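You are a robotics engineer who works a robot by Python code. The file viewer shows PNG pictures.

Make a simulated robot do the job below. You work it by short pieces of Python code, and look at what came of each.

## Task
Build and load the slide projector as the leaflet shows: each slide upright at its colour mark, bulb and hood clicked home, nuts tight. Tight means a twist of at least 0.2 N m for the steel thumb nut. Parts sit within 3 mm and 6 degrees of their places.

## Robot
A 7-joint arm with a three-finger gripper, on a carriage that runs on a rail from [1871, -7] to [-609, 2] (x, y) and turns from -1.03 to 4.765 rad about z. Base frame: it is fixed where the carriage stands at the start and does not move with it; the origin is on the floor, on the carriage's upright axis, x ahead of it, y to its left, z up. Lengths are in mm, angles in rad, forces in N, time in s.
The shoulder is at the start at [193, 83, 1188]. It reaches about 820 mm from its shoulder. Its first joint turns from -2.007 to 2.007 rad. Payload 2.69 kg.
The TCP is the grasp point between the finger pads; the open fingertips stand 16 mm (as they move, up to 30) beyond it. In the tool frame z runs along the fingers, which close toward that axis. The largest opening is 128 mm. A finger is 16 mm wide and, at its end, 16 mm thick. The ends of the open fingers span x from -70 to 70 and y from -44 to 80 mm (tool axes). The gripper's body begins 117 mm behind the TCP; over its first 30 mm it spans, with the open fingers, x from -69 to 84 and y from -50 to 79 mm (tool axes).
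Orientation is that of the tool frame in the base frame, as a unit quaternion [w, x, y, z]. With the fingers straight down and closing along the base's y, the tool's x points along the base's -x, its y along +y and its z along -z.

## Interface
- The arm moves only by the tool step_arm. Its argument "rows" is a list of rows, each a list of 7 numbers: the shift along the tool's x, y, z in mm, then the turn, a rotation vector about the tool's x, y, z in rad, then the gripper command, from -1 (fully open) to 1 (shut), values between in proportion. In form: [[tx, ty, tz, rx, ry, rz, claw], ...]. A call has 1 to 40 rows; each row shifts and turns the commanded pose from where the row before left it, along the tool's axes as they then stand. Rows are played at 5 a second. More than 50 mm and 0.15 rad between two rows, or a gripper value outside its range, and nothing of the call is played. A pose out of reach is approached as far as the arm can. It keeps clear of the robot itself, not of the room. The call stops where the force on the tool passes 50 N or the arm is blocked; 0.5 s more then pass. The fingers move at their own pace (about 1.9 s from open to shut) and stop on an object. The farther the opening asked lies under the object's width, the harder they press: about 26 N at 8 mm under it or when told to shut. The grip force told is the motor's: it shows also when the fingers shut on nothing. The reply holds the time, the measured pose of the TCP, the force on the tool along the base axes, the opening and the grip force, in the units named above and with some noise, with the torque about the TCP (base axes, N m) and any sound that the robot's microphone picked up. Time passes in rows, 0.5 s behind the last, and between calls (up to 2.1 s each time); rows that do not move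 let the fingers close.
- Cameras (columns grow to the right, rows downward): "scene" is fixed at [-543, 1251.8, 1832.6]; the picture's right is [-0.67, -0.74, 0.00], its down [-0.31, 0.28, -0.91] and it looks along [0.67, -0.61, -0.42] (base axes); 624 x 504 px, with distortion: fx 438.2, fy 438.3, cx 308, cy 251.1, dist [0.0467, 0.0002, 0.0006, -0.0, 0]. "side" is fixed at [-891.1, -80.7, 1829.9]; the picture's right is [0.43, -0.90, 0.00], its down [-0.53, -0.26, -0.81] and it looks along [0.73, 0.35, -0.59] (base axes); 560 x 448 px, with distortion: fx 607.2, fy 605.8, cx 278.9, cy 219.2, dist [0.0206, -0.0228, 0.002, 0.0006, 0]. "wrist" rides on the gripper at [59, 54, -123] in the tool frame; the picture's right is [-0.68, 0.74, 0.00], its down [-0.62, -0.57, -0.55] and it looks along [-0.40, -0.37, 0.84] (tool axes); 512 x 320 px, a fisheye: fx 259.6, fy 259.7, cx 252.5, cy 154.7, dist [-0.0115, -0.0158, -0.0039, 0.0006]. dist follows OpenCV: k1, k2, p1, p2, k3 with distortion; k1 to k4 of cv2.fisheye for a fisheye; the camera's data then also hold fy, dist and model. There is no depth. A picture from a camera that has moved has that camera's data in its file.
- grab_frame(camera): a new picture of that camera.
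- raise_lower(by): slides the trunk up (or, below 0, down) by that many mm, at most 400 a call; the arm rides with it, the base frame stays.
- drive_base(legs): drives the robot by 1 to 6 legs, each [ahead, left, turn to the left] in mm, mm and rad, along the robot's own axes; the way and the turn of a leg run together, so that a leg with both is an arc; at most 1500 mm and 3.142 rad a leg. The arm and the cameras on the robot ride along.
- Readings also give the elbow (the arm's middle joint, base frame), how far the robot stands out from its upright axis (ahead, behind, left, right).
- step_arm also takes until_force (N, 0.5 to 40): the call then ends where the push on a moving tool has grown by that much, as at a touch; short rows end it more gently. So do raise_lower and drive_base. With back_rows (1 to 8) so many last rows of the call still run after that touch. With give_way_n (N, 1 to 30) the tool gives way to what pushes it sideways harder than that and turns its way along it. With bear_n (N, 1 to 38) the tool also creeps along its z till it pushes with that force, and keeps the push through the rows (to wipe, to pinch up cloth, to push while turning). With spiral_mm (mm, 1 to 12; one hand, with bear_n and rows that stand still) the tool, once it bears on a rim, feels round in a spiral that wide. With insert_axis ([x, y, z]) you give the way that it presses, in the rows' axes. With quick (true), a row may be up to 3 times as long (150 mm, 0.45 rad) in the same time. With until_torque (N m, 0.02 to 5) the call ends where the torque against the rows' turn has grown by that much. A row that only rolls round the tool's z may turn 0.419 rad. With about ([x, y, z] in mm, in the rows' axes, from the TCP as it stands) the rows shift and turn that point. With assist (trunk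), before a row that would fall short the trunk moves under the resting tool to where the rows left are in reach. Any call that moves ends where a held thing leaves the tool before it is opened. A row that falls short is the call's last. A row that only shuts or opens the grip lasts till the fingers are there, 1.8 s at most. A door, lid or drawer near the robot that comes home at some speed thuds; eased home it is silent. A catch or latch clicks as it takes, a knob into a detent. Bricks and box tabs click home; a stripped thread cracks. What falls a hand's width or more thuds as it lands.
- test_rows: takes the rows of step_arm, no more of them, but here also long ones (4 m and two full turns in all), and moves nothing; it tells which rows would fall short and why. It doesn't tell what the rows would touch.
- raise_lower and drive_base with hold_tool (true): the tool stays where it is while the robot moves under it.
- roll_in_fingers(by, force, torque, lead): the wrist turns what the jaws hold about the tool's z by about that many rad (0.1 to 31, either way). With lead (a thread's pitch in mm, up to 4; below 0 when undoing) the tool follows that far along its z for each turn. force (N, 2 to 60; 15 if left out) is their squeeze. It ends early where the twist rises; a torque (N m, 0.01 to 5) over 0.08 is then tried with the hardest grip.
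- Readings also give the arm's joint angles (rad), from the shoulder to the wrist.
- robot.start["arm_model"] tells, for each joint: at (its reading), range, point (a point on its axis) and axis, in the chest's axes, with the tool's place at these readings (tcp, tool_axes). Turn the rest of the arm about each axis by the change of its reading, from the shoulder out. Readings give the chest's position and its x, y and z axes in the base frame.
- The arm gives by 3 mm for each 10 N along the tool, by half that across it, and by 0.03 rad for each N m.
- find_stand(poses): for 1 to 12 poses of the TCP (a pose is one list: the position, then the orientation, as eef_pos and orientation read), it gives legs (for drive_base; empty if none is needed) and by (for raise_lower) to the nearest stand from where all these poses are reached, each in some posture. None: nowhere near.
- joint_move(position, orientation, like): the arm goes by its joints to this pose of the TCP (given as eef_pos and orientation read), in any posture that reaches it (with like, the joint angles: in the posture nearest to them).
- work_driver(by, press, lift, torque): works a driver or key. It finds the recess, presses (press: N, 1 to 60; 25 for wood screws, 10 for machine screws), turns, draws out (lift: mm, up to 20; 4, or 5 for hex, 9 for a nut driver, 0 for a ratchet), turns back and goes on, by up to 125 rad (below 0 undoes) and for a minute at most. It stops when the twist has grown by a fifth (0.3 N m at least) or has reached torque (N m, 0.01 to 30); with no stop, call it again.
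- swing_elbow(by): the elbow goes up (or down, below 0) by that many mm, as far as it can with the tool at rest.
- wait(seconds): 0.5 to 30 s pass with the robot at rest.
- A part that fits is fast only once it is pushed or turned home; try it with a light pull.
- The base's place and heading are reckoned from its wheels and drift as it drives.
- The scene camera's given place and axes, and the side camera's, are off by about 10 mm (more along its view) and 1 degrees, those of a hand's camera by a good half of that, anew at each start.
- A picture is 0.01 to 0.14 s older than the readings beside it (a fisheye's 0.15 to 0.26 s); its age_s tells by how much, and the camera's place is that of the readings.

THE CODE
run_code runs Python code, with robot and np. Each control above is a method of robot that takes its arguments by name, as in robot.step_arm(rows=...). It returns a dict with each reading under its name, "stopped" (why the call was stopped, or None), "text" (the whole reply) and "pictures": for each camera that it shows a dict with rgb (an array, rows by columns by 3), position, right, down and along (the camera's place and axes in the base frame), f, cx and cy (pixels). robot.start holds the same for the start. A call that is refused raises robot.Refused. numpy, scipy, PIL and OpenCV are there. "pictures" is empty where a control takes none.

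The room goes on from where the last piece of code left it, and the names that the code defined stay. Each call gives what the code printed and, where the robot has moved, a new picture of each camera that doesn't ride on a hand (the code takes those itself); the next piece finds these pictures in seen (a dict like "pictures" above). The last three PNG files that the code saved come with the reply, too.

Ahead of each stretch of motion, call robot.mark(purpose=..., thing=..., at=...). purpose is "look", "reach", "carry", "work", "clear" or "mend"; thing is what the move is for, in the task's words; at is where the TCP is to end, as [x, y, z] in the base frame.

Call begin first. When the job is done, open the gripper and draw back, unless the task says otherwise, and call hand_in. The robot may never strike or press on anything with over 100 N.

Request:
begin()

```text
The code runs in /workdir/runs/start0.
time: 0.0
eef_pos: [565.7, 177.8, 1107.6]
orientation: [0.0, 0.0, 1.0, 0.0]
force: [0.3, -0.2, 0.1]
ft_torque: [0.01, -0.02, 0.0]
grip_width: 128.0
grip_force: 0.0
joint angles: [-0.559, 0.309, 0.449, 1.545, -0.382, 1.356, -0.133]
elbow: [345.6, 122.0, 1452.7]
trunk travel left (down, up): [-825.0, 165.0]
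robot x, y, heading: [0.1, 0.6, 0.003]
stands out: [2082.0, 819.0, 266.0, 219.0]
chest position: [0.7, -0.5, 1208.0]
chest axes: [[1.0, 0.0, 0.0], [0.0, 1.0, 0.0], [0.0, 0.0, 1.0]]
at 0 s; pictures: scene, side
```

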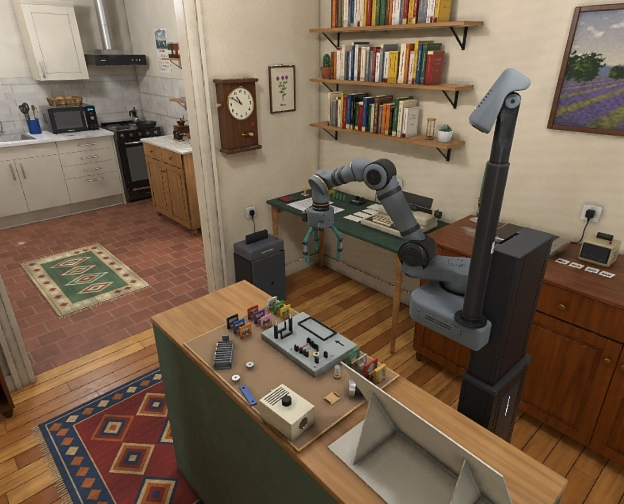

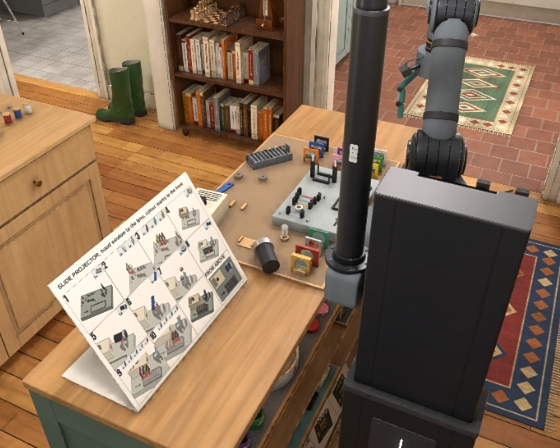

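```python
import numpy as np, cv2
from PIL import Image
print(robot.start.keys())
for k,v in robot.start.items():
    if k not in('pictures',): print(k, v)
for c,p in robot.start['pictures'].items():
    print(c,{k:v for k,v in p.items() if k!='rgb'})
def save(a,name,s=1,box=None):
    im=Image.fromarray(np.asarray(a).astype(np.uint8))
    if box: im=im.crop(box)
    if s!=1: im=im.resize((int(im.width*s),int(im.height*s)),Image.LANCZOS)
    im.save(name)
P=robot.start['pictures']
save(P['side']['rgb'],'a.png',5,(40,160,260,420))
save(P['scene']['rgb'],'b.png',5,(170,280,420,460))
w=robot.grab_frame(camera='wrist')
print(w['text'])
save(w['pictures']['wrist']['rgb'],'c.png',2.5)
print({k:v for k,v in w['pictures']['wrist'].items() if k!='rgb'})
```

```text
dict_keys(['stopped', 'text', 'time', 'eef_pos', 'orientation', 'force', 'ft_torque', 'grip_width', 'grip_force', 'joint angles', 'elbow', 'trunk travel left (down, up)', 'robot x, y, heading', 'stands out', 'chest position', 'chest axes', 'pictures', 'arm_model'])
stopped None
text time: 0.0
eef_pos: [565.7, 177.8, 1107.6]
orientation: [0.0, 0.0, 1.0, 0.0]
force: [0.3, -0.2, 0.1]
ft_torque: [0.01, -0.02, 0.0]
grip_width: 128.0
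grip_force: 0.0
joint angles: [-0.559, 0.309, 0.449, 1.545, -0.382, 1.356, -0.133]
elbow: [345.6, 122.0, 1452.7]
trunk travel left (down, up): [-825.0, 165.0]
robot x, y, heading: [0.1, 0.6, 0.003]
stands out: [2082.0, 819.0, 266.0, 219.0]
chest position: [0.7, -0.5, 1208.0]
chest axes: [[1.0, 0.0, 0.0], [0.0, 1.0, 0.0], [0.0, 0.0, 1.0]]
time 0.0
eef_pos [565.7, 177.8, 1107.6]
orientation [0.0, 0.0, 1.0, 0.0]
force [0.3, -0.2, 0.1]
ft_torque [0.01, -0.02, 0.0]
grip_width 128.0
grip_force 0.0
joint angles [-0.559, 0.309, 0.449, 1.545, -0.382, 1.356, -0.133]
elbow [345.6, 122.0, 1452.7]
trunk travel left (down, up) [-825.0, 165.0]
robot x, y, heading [0.1, 0.6, 0.003]
stands out [2082.0, 819.0, 266.0, 219.0]
chest position [0.7, -0.5, 1208.0]
chest axes [[1.0, 0.0, 0.0], [0.0, 1.0, 0.0], [0.0, 0.0, 1.0]]
arm_model {'at': [-0.55816, 0.30857, 0.44855, 1.54497, -0.38275, 1.3556, -0.13317], 'range': [[-1.95477, 1.95477], [-2.35619, 2.35619], [-0.31416, 2.70526], [0.03491, 2.56563], [-2.86234, 2.86234], [-2.86234, 2.86234], [-3.00197, 3.00197]], 'point': [[60.0, 0.0, -100.0], [193.2, 83.2, -20.0], [193.2, 83.2, 0.0], [344.5, 121.7, 243.6], [424.4, 142.1, 245.0], [564.5, 177.8, 180.0], [564.5, 177.8, 110.0]], 'axis': [[0.0, 0.0, -1.0], [0.0, 0.0, -1.0], [-0.2471, 0.969, 0.0], [-0.2471, 0.969, 0.0], [0.8837, 0.2253, -0.4102], [0.115, 0.8583, -0.5001], [0.0001, 0.0, -1.0]], 'slides': [False, False, False, False, False, False, False], 'tcp': [564.5, 177.8, -100.0], 'tool_axes': [[-1.0, 0.0, -0.0001], [0.0, 1.0, 0.0], [0.0001, 0.0, -1.0]]}
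scene {'position': array([-543. , 1251.8, 1832.6]), 'right': array([-0.6748, -0.738 ,  0.    ]), 'down': array([-0.3066,  0.2803, -0.9096]), 'along': array([ 0.6713, -0.6138, -0.4154]), 'f': 438.2, 'cx': 308.0, 'cy': 251.1, 'fy': 438.3, 'dist': array([ 0.0467,  0.0002,  0.0006, -0.    ,  0.    ]), 'model': 'radial', 'age_s': 0.074}
wrist {'position': array([ 505.6,  231.9, 1230.4]), 'right': array([0.6759, 0.737 , 0.0008]), 'down': array([ 0.6162, -0.5657,  0.5479]), 'along': array([ 0.4043, -0.3699, -0.8365]), 'f': 259.6, 'cx': 252.5, 'cy': 154.7, 'fy': 259.7, 'dist': array([-0.0115, -0.0158, -0.0039,  0.0006]), 'model': 'fisheye', 'age_s': 0.226}
side {'position': array([-891.1,  -80.7, 1829.9]), 'right': array([ 0.4326, -0.9016,  0.    ]), 'down': array([-0.5345, -0.2565, -0.8053]), 'along': array([ 0.7261,  0.3483, -0.5929]), 'f': 607.2, 'cx': 278.9, 'cy': 219.2, 'fy': 605.8, 'dist': array([ 0.0206, -0.0228,  0.002 ,  0.0006,  0.    ]), 'model': 'radial', 'age_s': 0.103}
taken
{'position': array([ 505.6,  231.9, 1230.4]), 'right': array([0.6759, 0.737 , 0.0008]), 'down': array([ 0.6162, -0.5657,  0.5479]), 'along': array([ 0.4043, -0.3699, -0.8365]), 'f': 259.6, 'cx': 252.5, 'cy': 154.7, 'fy': 259.7, 'dist': array([-0.0115, -0.0158, -0.0039,  0.0006]), 'model': 'fisheye', 'age_s': 0.226}
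at 0 s; pictures: a.png, b.png, c.png
```

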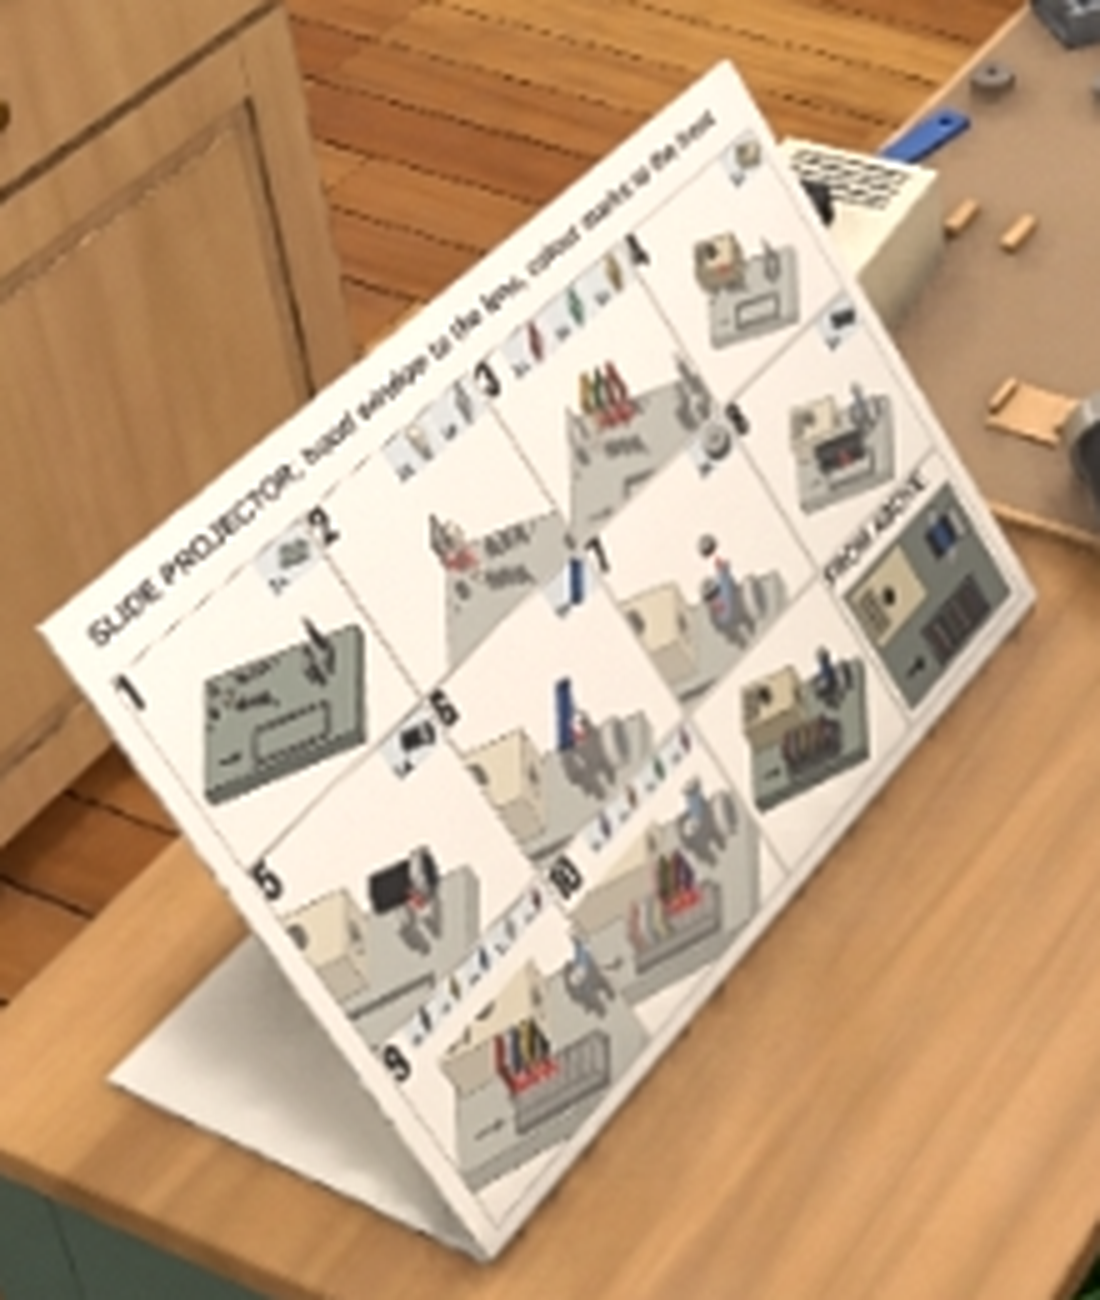

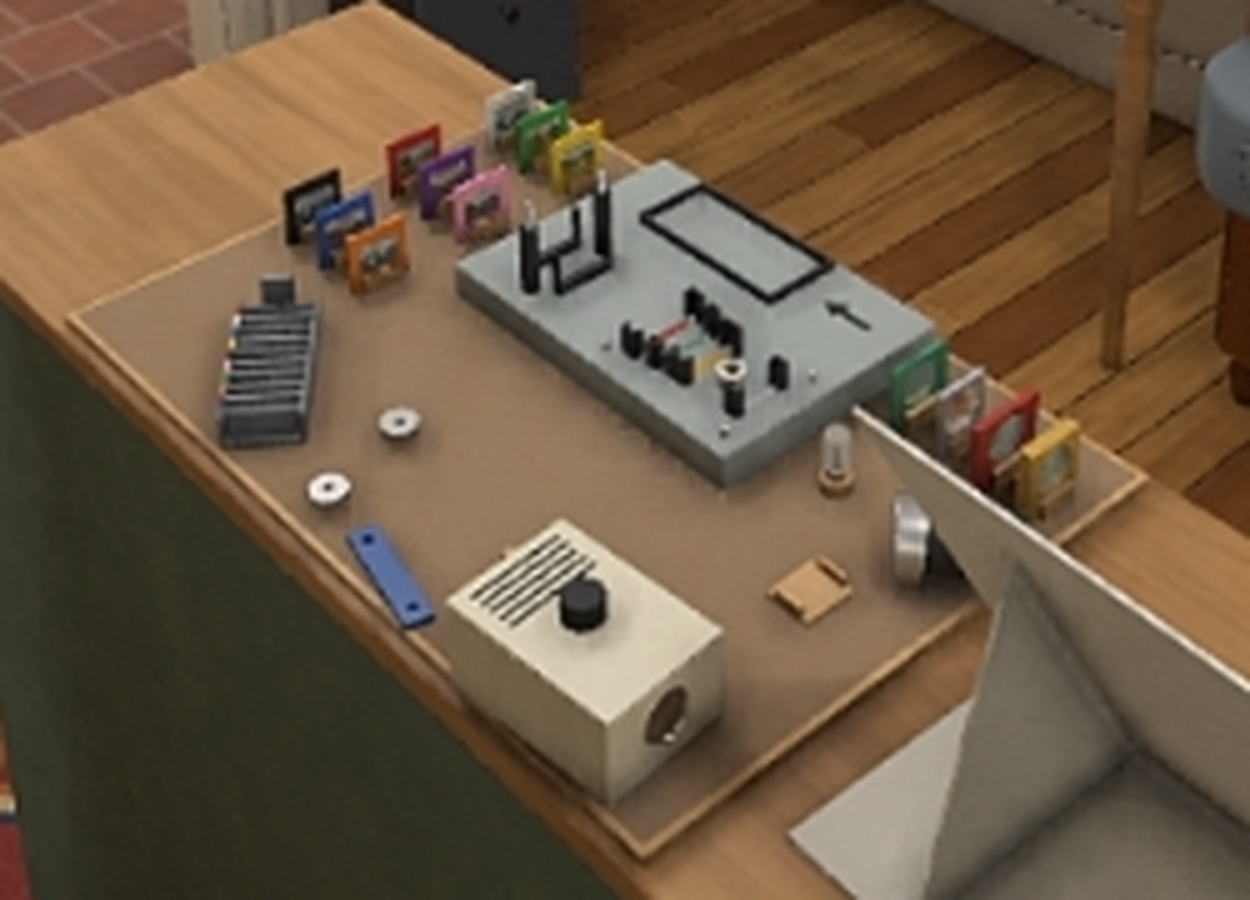

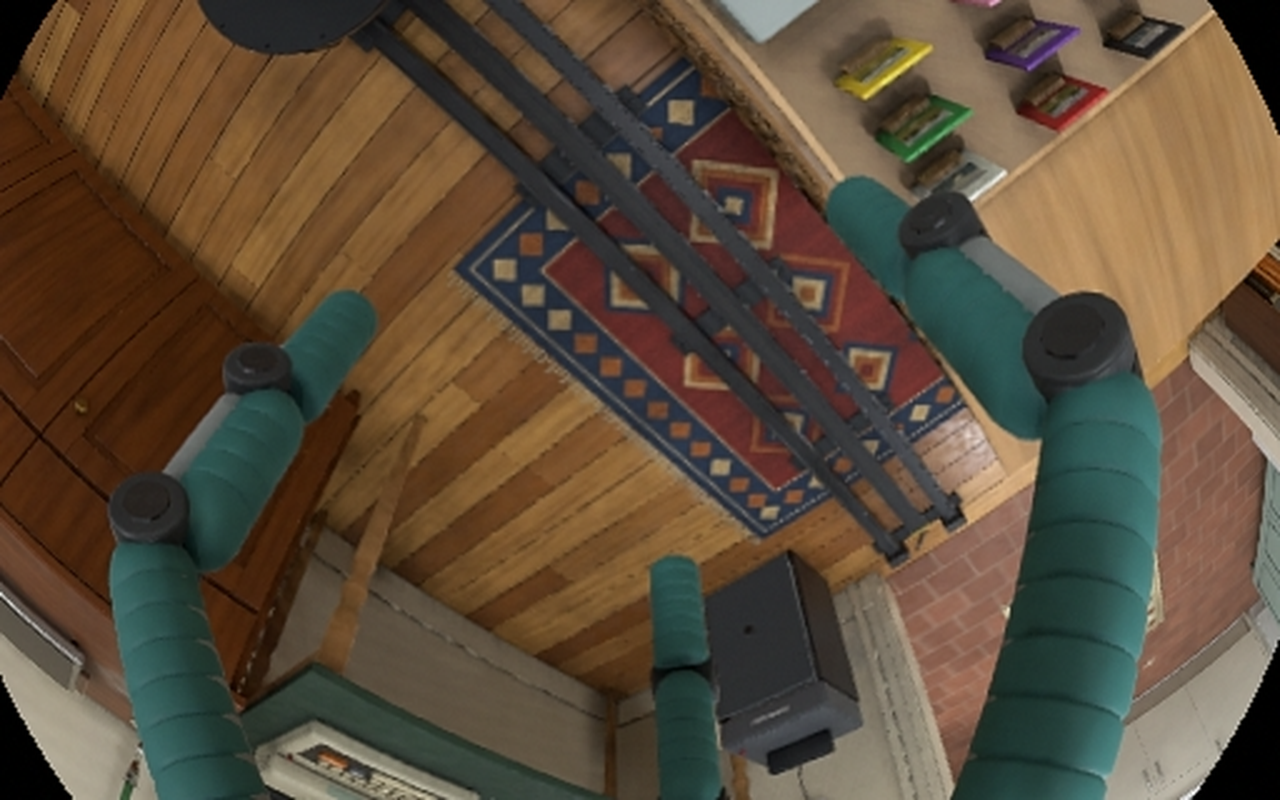

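```python
from scipy.spatial.transform import Rotation as Rot
from scipy.optimize import least_squares
def grab(cam,n=1):
    acc=None
    for i in range(n):
        r=robot.grab_frame(camera=cam); p=r['pictures'][cam]
        acc=p['rgb'].astype(float) if acc is None else acc+p['rgb']
    p=dict(p); p['rgb']=np.clip(acc/n+.5,0,255).astype(np.uint8); p['f32']=(acc/n).astype(np.float32)
    return p
def camR(p): 
    R=np.array([p['right'],p['down'],p['along']],float).T
    u,s,vt=np.linalg.svd(R); return u@vt
def proj(p,X):
    X=np.atleast_2d(np.asarray(X,float)); Xc=(X-p['position'])@camR(p)
    d=p['dist']
    if p['model']=='fisheye':
        r=np.hypot(Xc[:,0],Xc[:,1]); th=np.arctan2(r,Xc[:,2])
        td=th*(1+d[0]*th**2+d[1]*th**4+d[2]*th**6+d[3]*th**8)
        s=td/np.maximum(r,1e-9); x=Xc[:,0]*s; y=Xc[:,1]*s
    else:
        a=Xc[:,0]/Xc[:,2]; b=Xc[:,1]/Xc[:,2]; r2=a*a+b*b
        k=1+d[0]*r2+d[1]*r2**2+d[4]*r2**3
        x=a*k+2*d[2]*a*b+d[3]*(r2+2*a*a); y=b*k+d[2]*(r2+2*b*b)+2*d[3]*a*b
    return np.stack([x*p['f']+p['cx'],y*p['fy']+p['cy']],1)
def ray(p,uv):
    uv=np.atleast_2d(np.asarray(uv,float)); d=p['dist']
    x=(uv[:,0]-p['cx'])/p['f']; y=(uv[:,1]-p['cy'])/p['fy']
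    if p['model']=='fisheye':
        td=np.hypot(x,y); th=td.copy()
        for i in range(30): th=td/(1+d[0]*th**2+d[1]*th**4+d[2]*th**6+d[3]*th**8)
        s=np.sin(th)/np.maximum(td,1e-9); v=np.stack([x*s,y*s,np.cos(th)],1)
    else:
        a=x.copy(); b=y.copy()
        for i in range(20):
            r2=a*a+b*b; k=1+d[0]*r2+d[1]*r2**2+d[4]*r2**3
            a=(x-2*d[2]*a*b-d[3]*(r2+2*a*a))/k; b=(y-d[2]*(r2+2*b*b)-2*d[3]*a*b)/k
        v=np.stack([a,b,np.ones_like(a)],1); v/=np.linalg.norm(v,axis=1)[:,None]
    return v@camR(p).T
def onz(p,uv,z):
    v=ray(p,uv); t=(z-p['position'][2])/v[:,2]; return p['position']+v*t[:,None]
def tri(*obs):
    A=np.zeros((3,3)); b=np.zeros(3)
    for p,uv in obs:
        v=ray(p,uv)[0]; M=np.eye(3)-np.outer(v,v); A+=M; b+=M@p['position']
    X=np.linalg.solve(A,b)
    return X,[np.round(proj(p,X)[0]-uv,1) for p,uv in obs]
def warp(p,O,ex,ey,w,h,s):
    # picture of a plane: pixel (i,j) -> O+ex*i/s+ey*j/s
    jj,ii=np.mgrid[0:int(h*s),0:int(w*s)]
    X=np.asarray(O,float)+ii.reshape(-1,1)/s*np.asarray(ex,float)+jj.reshape(-1,1)/s*np.asarray(ey,float)
    uv=proj(p,X).astype(np.float32).reshape(jj.shape+(2,))
    return np.clip(cv2.remap(p.get('f32',p['rgb']),uv[...,0],uv[...,1],cv2.INTER_CUBIC),0,255).astype(np.uint8)
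np.set_printoptions(precision=2,suppress=True,linewidth=150)
SI=grab('side',12); SC=grab('scene',12)
src=np.float32([[40+38/5,160+627/5],[40+727/5,160+60/5],[40+1035/5,160+600/5],[40+487/5,160+1260/5]])-0.5
H=cv2.getPerspectiveTransform(src,np.float32([[0,0],[1400,0],[1400,1000],[0,1000]]))
im=cv2.warpPerspective(SI['f32'],H,(1400,1000),flags=cv2.INTER_LANCZOS4)
save(np.clip(im,0,255),'a.png')
save(SI['rgb'],'b.png',6,(190,120,400,300))
for name,a,b in [('leaf top far',(170+855/5,280+408/5),(40+727/5,160+60/5)),('stand corner',(170+790/5,280+833/5),None)]:
    if b: print(name,tri((SC,a),(SI,b)))
```

```text
leaf top far (array([  49.45,  596.77, 1124.21]), [array([0.6, 1.7]), array([ 0.9, -1.8])])
at 0 s; pictures: a.png, b.png
```

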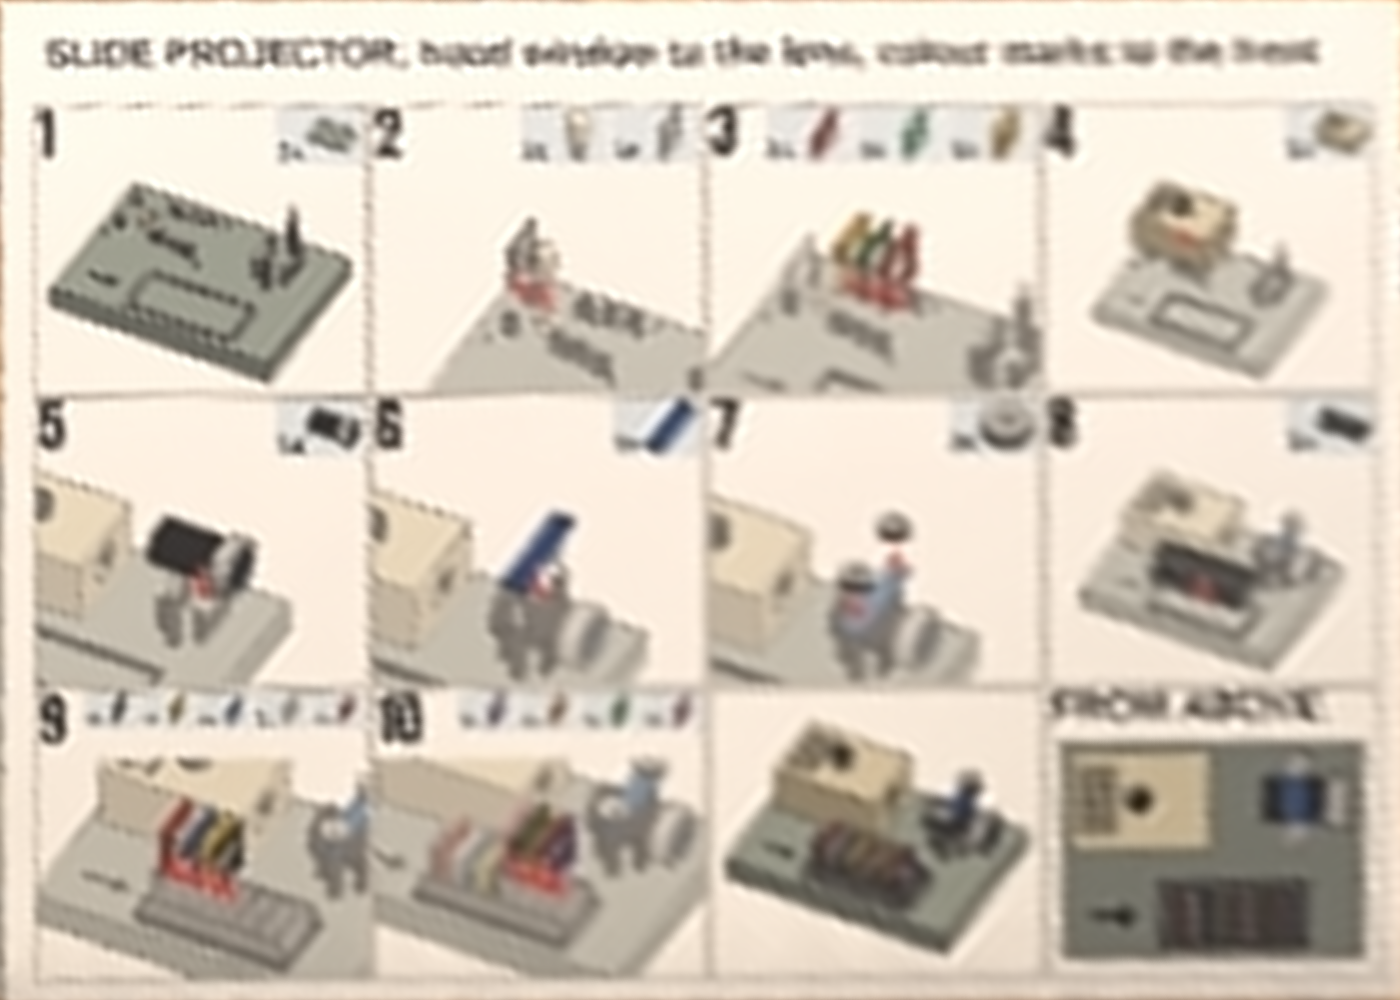

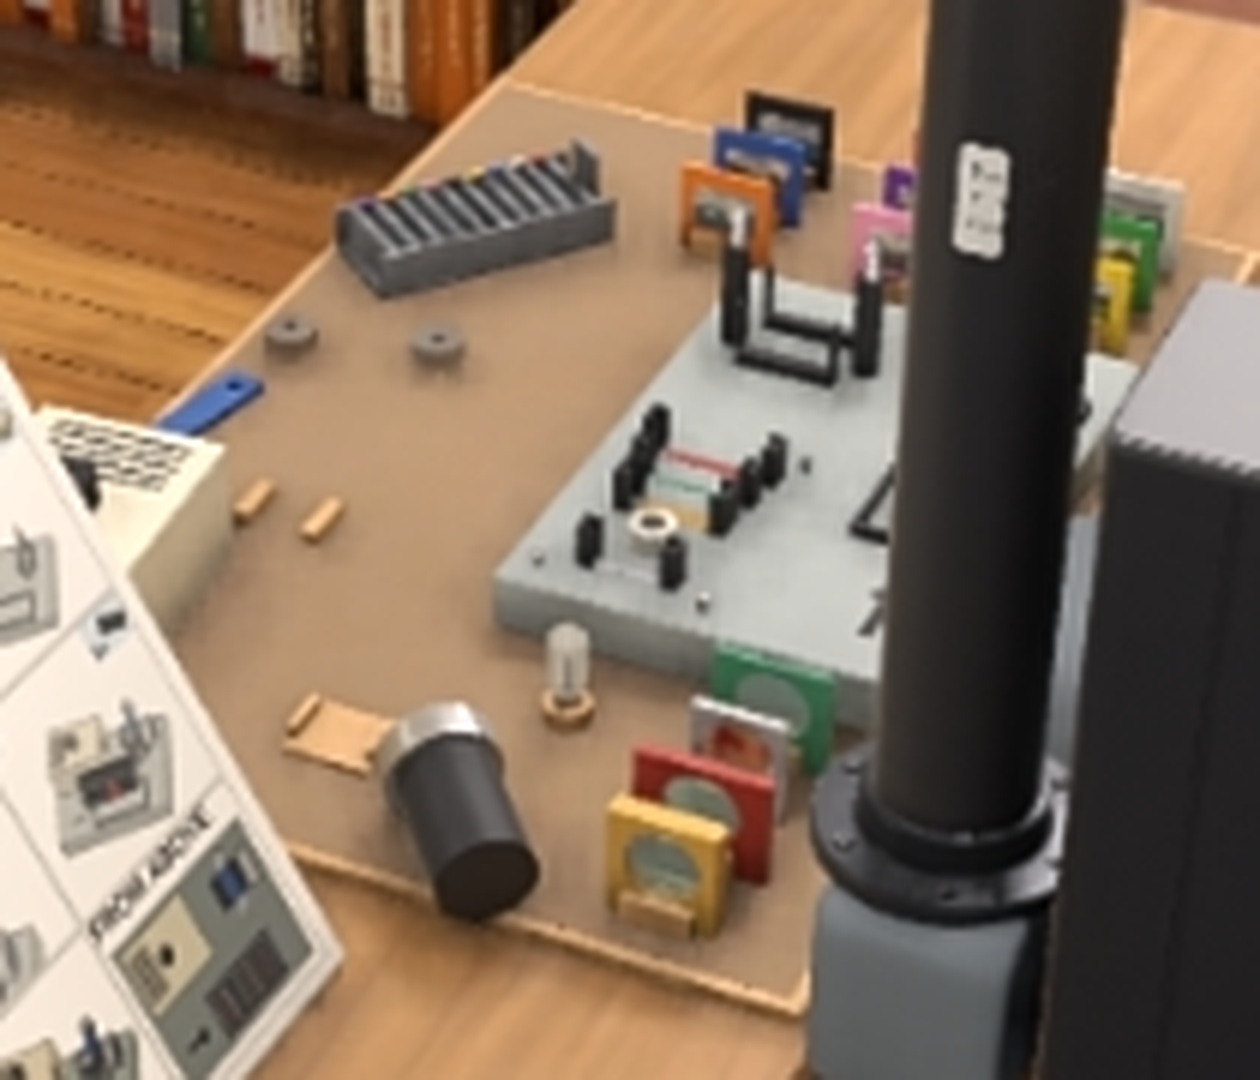

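```python
def sc(x,y): return (170+x/5-.5,280+y/5-.5)
def si(x,y): return (190+x/6-.5,120+y/6-.5)
pts={'mat far corner':(sc(70,320),si(510,85)),
'mat near corner':(sc(1147,477),si(800,1012)),
'nut1':(sc(328,487),si(290,330)),'nut2':(sc(398,421),si(437,342)),
'base corner top':(sc(725,462),si(495,575)),
'socket':(sc(731,370),si(653,522)),
'stud far':(sc(530,203),si(740,210)),'stud near':(sc(602,173),si(873,243)),
'bulb top':(sc(837,427),si(567,627)),
'strap hole':(sc(368,540),si(236,385)),
'yellow':(sc(1050,437),si(668,810)),'red':(sc(1005,410),si(703,762)),'green':(sc(920,355),si(775,662)),'mirror':(sc(960,385),si(740,712)),
'black':(sc(312,181),si(790,101)),'blue':(sc(345,203),si(760,138)),'orange':(sc(376,226),si(728,172)),
'hood corner':(sc(562,520),si(224,442)),
'cradle':(sc(810,590),si(335,735)),
}
for k,(a,b) in pts.items(): print(k,*tri((SC,a),(SI,b)))
```

```text
mat far corner [715.46 704.4  871.  ] [array([0.3, 1.2]), array([ 0.5, -1.3])]
mat near corner [ 88.45 274.25 874.34] [array([0.7, 1.5]), array([ 1. , -1.9])]
nut1 [421.61 679.28 887.04] [array([0.6, 2.1]), array([ 1. , -2.1])]
nut2 [443.49 609.87 887.1 ] [array([0.6, 2.1]), array([ 1. , -2.2])]
base corner top [258.83 488.89 902.39] [array([0.4, 1.3]), array([ 0.7, -1.4])]
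socket [308.97 436.   916.2 ] [array([0.5, 1.6]), array([ 0.9, -1.8])]
stud far [477.89 468.7  977.73] [array([0.5, 1.7]), array([ 0.8, -2.1])]
stud near [478.61 403.27 974.94] [array([0.4, 1.3]), array([ 0.7, -1.6])]
bulb top [214.55 432.79 923.87] [array([0.6, 1.8]), array([ 1., -2.])]
strap hole [373.31 683.21 880.5 ] [array([0.5, 1.7]), array([ 0.8, -1.6])]
yellow [116.46 343.86 928.38] [array([0.5, 1.3]), array([ 0.9, -1.6])]
red [152.13 344.18 927.21] [array([0.6, 1.6]), array([ 1. , -1.9])]
green [225.06 343.61 927.74] [array([0.6, 1.7]), array([ 1. , -2.1])]
mirror [189.76 344.42 925.37] [array([0.5, 1.5]), array([ 0.9, -1.8])]
black [673.82 522.37 926.02] [array([0.4, 1.6]), array([ 0.7, -1.8])]
blue [631.82 521.29 926.05] [array([0.4, 1.7]), array([ 0.8, -2. ])]
orange [591.69 521.82 926.46] [array([0.4, 1.7]), array([ 0.8, -1.9])]
hood corner [258.17 621.54 934.49] [array([0.5, 1.6]), array([ 0.8, -1.6])]
cradle [157.43 512.85 880.29] [array([0.8, 2.1]), array([ 1.2, -2.2])]
at 0 s; pictures: none, as the robot has not moved
```

```python
def topview(p,x0,x1,y0,y1,z,s,grid=50):
    im=warp(p,[x0,y1,z],[1,0,0],[0,-1,0],x1-x0,y1-y0,s).copy()
    if grid:
        for x in range(int(np.ceil(x0/grid))*grid,int(x1)+1,grid):
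            u=int(round((x-x0)*s)); cv2.line(im,(u,0),(u,8),(255,255,0),1); cv2.putText(im,str(x),(u-12,22),0,.4,(255,255,0),1)
            for y in range(int(np.ceil(y0/grid))*grid,int(y1)+1,grid):
                v=int(round((y1-y)*s)); cv2.drawMarker(im,(u,v),(0,255,255),cv2.MARKER_CROSS,5,1)
        for y in range(int(np.ceil(y0/grid))*grid,int(y1)+1,grid):
            v=int(round((y1-y)*s)); cv2.putText(im,str(y),(2,v+4),0,.4,(255,255,0),1)
    return im
save(topview(SC,0,760,230,760,880,1.8),'a.png'); save(topview(SI,0,760,230,760,880,1.8),'b.png')
def q2R(q): return Rot.from_quat([q[1],q[2],q[3],q[0]]).as_matrix()
def R2q(R):
    q=Rot.from_matrix(R).as_quat(); return [q[3],q[0],q[1],q[2]]
R0=q2R([0,0,1,0])
def Rz(deg): return Rot.from_euler('z',deg,degrees=True).as_matrix()
def Ry(deg): return Rz(deg)@R0     # fingers down, yawed by deg from the start
def yawof(R): 
    M=R@R0.T; return np.degrees(np.arctan2(M[1,0]-M[0,1],M[0,0]+M[1,1]))
def claw(w): return float(np.clip(1-2*w/128,-1,1))
class S: pass
st=S(); st.p=np.array(robot.start['eef_pos'],float); st.R=q2R(robot.start['orientation']); st.g=-1.0; st.last=robot.start
def mkrows(poses,p,R):
    rows=[]
    for (P_,R_,g) in poses:
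        d=R.T@(P_-p); rv=Rot.from_matrix(R.T@R_).as_rotvec()
        rows.append([float(v) for v in list(d)+list(rv)+[g]]); p,R=P_,R_
    return rows
for yaw in (-150,-90,-30,30,90,150):
    rows=mkrows([(np.array([214,433,1000.]),Ry(yaw),-1)],st.p,st.R)
    print(yaw,robot.test_rows(rows=rows)['text'])
```

```text
-150 would fall short: row 1 (row 1: the arm would meet the robot's body; short by 39.0 mm and 0.227 rad; another posture of the arm reaches the last pose; with assist the robot looks for a place from which the rows are in reach)
-90 every row is in reach
-30 every row is in reach
30 every row is in reach
90 every row is in reach
150 every row is in reach
at 0 s; pictures: scene, side, a.png, b.png
```

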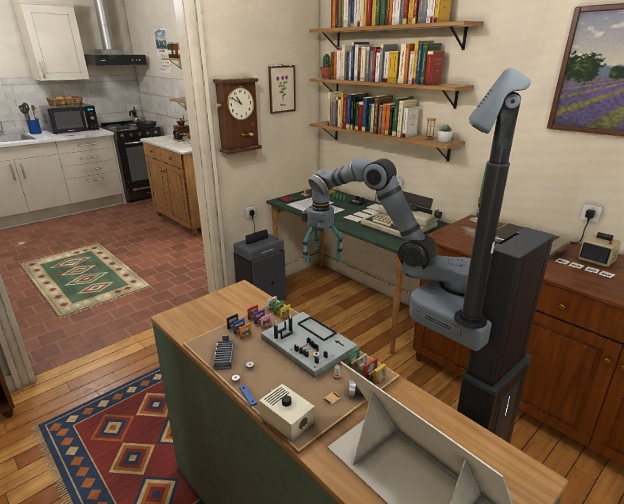

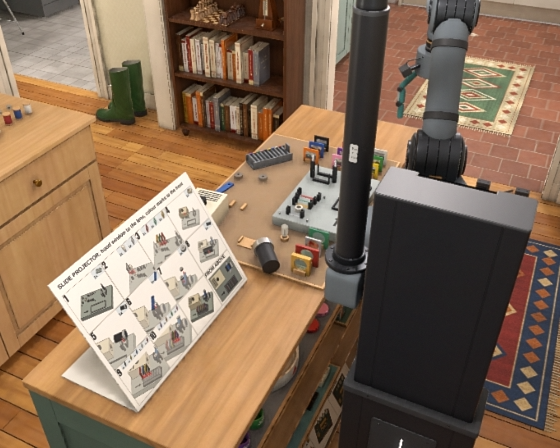

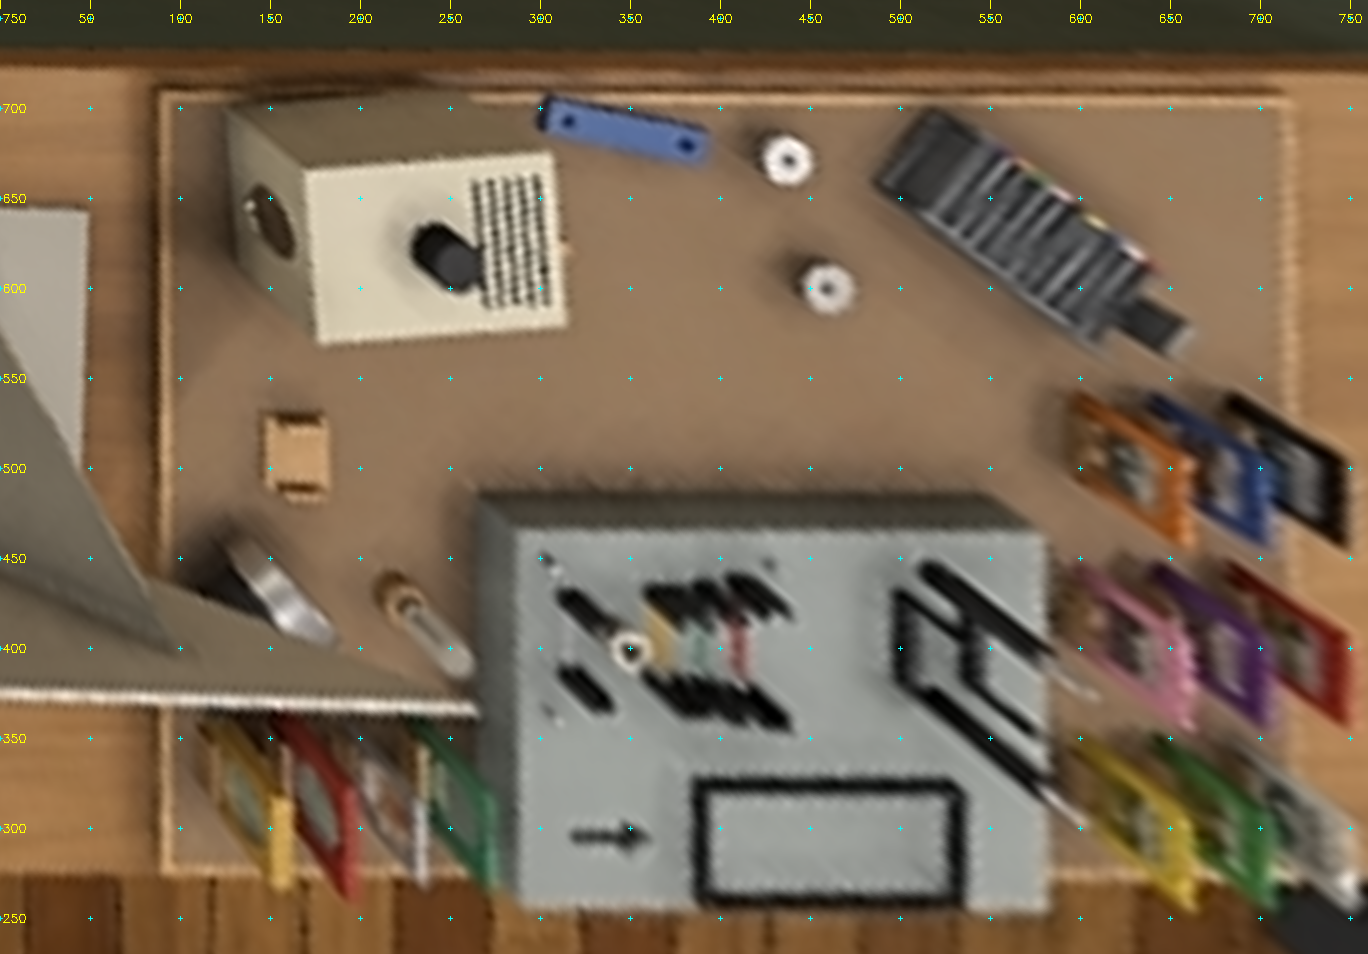

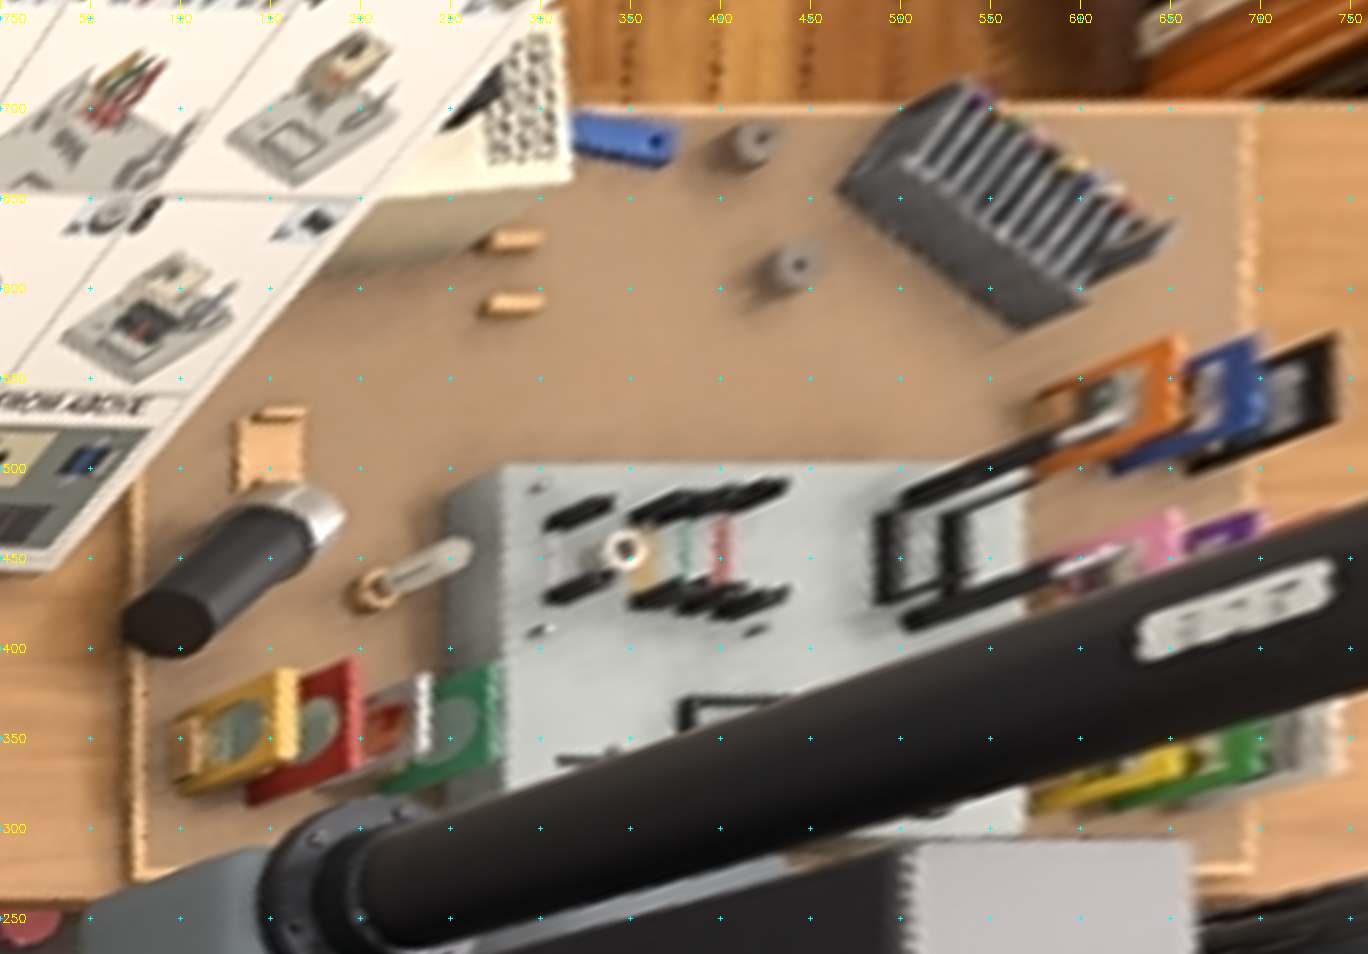

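```python
from scipy.spatial.transform import Slerp
from scipy.ndimage import gaussian_filter1d
def plan(wps,v=32,w=0.11,blend=12,p0=None,R0_=None,g0=None,ease=True):
    # wps: list of (pos,R,claw); None keeps the value. Rounded corners, eased ends.
    p=st.p if p0 is None else p0; R=st.R if R0_ is None else R0_; g=st.g if g0 is None else g0
    Ps=[np.array(p,float)];Rs=[R];Gs=[g];T=[0];vs=[]
    for wp in wps:
        P_,R_,g_=wp[:3]; vv=wp[3] if len(wp)>3 else v
        P_=Ps[-1] if P_ is None else np.array(P_,float); R_=Rs[-1] if R_ is None else R_; g_=Gs[-1] if g_ is None else g_
        dt=max(np.linalg.norm(P_-Ps[-1])/vv,Rot.from_matrix(Rs[-1].T@R_).magnitude()/w,0.3)
        Ps.append(P_);Rs.append(R_);Gs.append(g_);T.append(T[-1]+dt)
    T=np.array(T);Ps=np.array(Ps); sl=Slerp(T,Rot.from_matrix(np.array(Rs)))
    sig=0.55 if ease else 1e-3; pad=1.1 if ease else 0
    n=max(1,int(np.ceil(T[-1]+2*pad-1e-6))); ts=np.linspace(-pad,T[-1]+pad,n+1)[1:]
    k=np.linspace(-2,2,21); wt=np.exp(-k*k/2); wt/=wt.sum(); out=[]
    for t in ts:
        tt=np.clip(t+k*sig,0,T[-1])
        P_=np.array([np.interp(tt,T,Ps[:,i])@wt for i in range(3)])
        out.append((P_,sl(float(np.clip(tt@wt,0,T[-1]))).as_matrix(),float(np.interp(np.clip(t,0,T[-1]),T,Gs))))
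    out[-1]=(Ps[-1],Rs[-1],Gs[-1])
    return out
def meas(r): return np.array(r['eef_pos'],float),q2R(r['orientation'])
def brief(r):
    p,R=meas(r); e=Rot.from_matrix(R@st.R.T).as_rotvec()
    print('t',r['time'],'p',p,'err',p-st.p,'yaw %.1f'%yawof(R),'rerr(deg)',np.degrees(e),'F',r['force'],'T',r['ft_torque'],'w',r['grip_width'],'gf',r['grip_force'],'| stopped:',r['stopped'])
    known=('time:','eef_pos','orientation','force:','ft_torque','grip_','joint angles','elbow','trunk travel','robot x','stands out','chest')
    for l in r['text'].split('\n'):
        if l.strip() and not l.startswith(known): print('   >>',l)
def play(poses,**kw):
    r=None
    for i in range(0,len(poses),40):
        ch=poses[i:i+40]
        r=robot.step_arm(rows=mkrows(ch,st.p,st.R),**kw); st.last=r
        st.p,st.R,st.g=ch[-1]
        if r['stopped'] or any(k in kw for k in('bear_n','give_way_n')):
            brief(r); st.p,st.R=meas(r); return r
    brief(r); return r
def move(wps,v=32,w=0.11,ease=True,hold=0,**kw):
    ps=plan(wps,v,w,ease=ease); ps+= [ps[-1]]*hold
    return play(ps,**kw)
TC=np.array([59,54,-123.])
W={}
def look(name,n=4,s=2.5,fn=None):
    acc=[];pos=[];Rs=[]
    for i in range(n):
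        r=robot.grab_frame(camera='wrist'); p=r['pictures']['wrist']
        acc.append(p['rgb'].astype(np.float32)); pos.append(p['position']); Rs.append(camR(p))
    p=dict(p); p['f32']=np.mean(acc,0); p['rgb']=np.clip(p['f32']+.5,0,255).astype(np.uint8)
    p['position']=np.mean(pos,0); R=Rot.from_matrix(np.array(Rs)).mean().as_matrix()
    p['right'],p['down'],p['along']=R.T; p['spread']=np.std(pos,0)
    p['tp'],p['tR']=meas(st.last); p['cmd']=(st.p.copy(),st.R.copy()); p['w']=st.last['grip_width']; p['j']=st.last['joint angles']
    W[name]=p
    if fn: save(p['rgb'],fn,s)
    return p
look('s0')
robot.mark(purpose='reach',thing='bulb',at=[214,433,912])
r=move([([520,350,1085],Ry(35),-1)])
print(r['text'],r['pictures'].keys())
p=look('A',fn='a.png'); print(p['spread'],p['position'])
r=move([([400,410,1050],Ry(65),-1)])
p=look('B',fn='b.png'); print(p['spread'],p['position'])
r=move([([295,430,1005],Ry(90),-1)])
p=look('C',fn='c.png'); print(p['spread'],p['position'])
```

```text
t 2.0 p [ 518.2  350.2 1085.7] err [-1.8  0.2  0.7] yaw 35.0 rerr(deg) [-0.03  0.11  0.02] F [0.1, 0.0, -0.3] T [-0.01, -0.01, 0.02] w 128.0 gf 0.0 | stopped: None
   >> joints allow a turn about the tool's z of: [3.665, -2.618]
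time: 2.0
eef_pos: [518.2, 350.2, 1085.7]
orientation: [-0.001, -0.301, 0.954, 0.0]
force: [0.1, 0.0, -0.3]
ft_torque: [-0.01, -0.01, 0.02]
grip_width: 128.0
grip_force: 0.0
joint angles: [-0.702, 0.066, 0.602, 1.367, -0.394, 1.386, -0.368]
elbow: [332.6, 214.3, 1427.2]
joints allow a turn about the tool's z of: [3.665, -2.618]
trunk travel left (down, up): [-825.0, 165.0]
robot x, y, heading: [0.1, 0.6, 0.003]
stands out: [2082.0, 819.0, 427.0, 219.0]
chest position: [0.7, -0.5, 1208.0]
chest axes: [[1.0, 0.0, 0.0], [0.0, 1.0, 0.0], [0.0, 0.0, 1.0]] dict_keys([])
[0. 0. 0.] [ 439.1  360.9 1208.4]
t 3.9 p [ 400.8  410.9 1048.7] err [ 0.8  0.9 -1.3] yaw 65.1 rerr(deg) [-0.13 -0.22  0.09] F [0.0, 0.0, 0.1] T [-0.03, -0.01, 0.02] w 128.0 gf 0.1 | stopped: None
   >> joints allow a turn about the tool's z of: [3.84, -2.618]
[0. 0. 0.] [ 325.1  380.5 1170.1]
t 5.7 p [ 295.7  430.2 1005.9] err [0.7 0.2 0.9] yaw 89.8 rerr(deg) [-0.16 -0.16 -0.16] F [-0.2, 0.2, 0.2] T [-0.02, 0.0, 0.01] w 128.0 gf 0.1 | stopped: None
   >> joints allow a turn about the tool's z of: [4.014, -2.443]
[0. 0. 0.] [ 241.   371.7 1128.8]
at 6 s; pictures: scene, side, a.png, b.png, c.png
```

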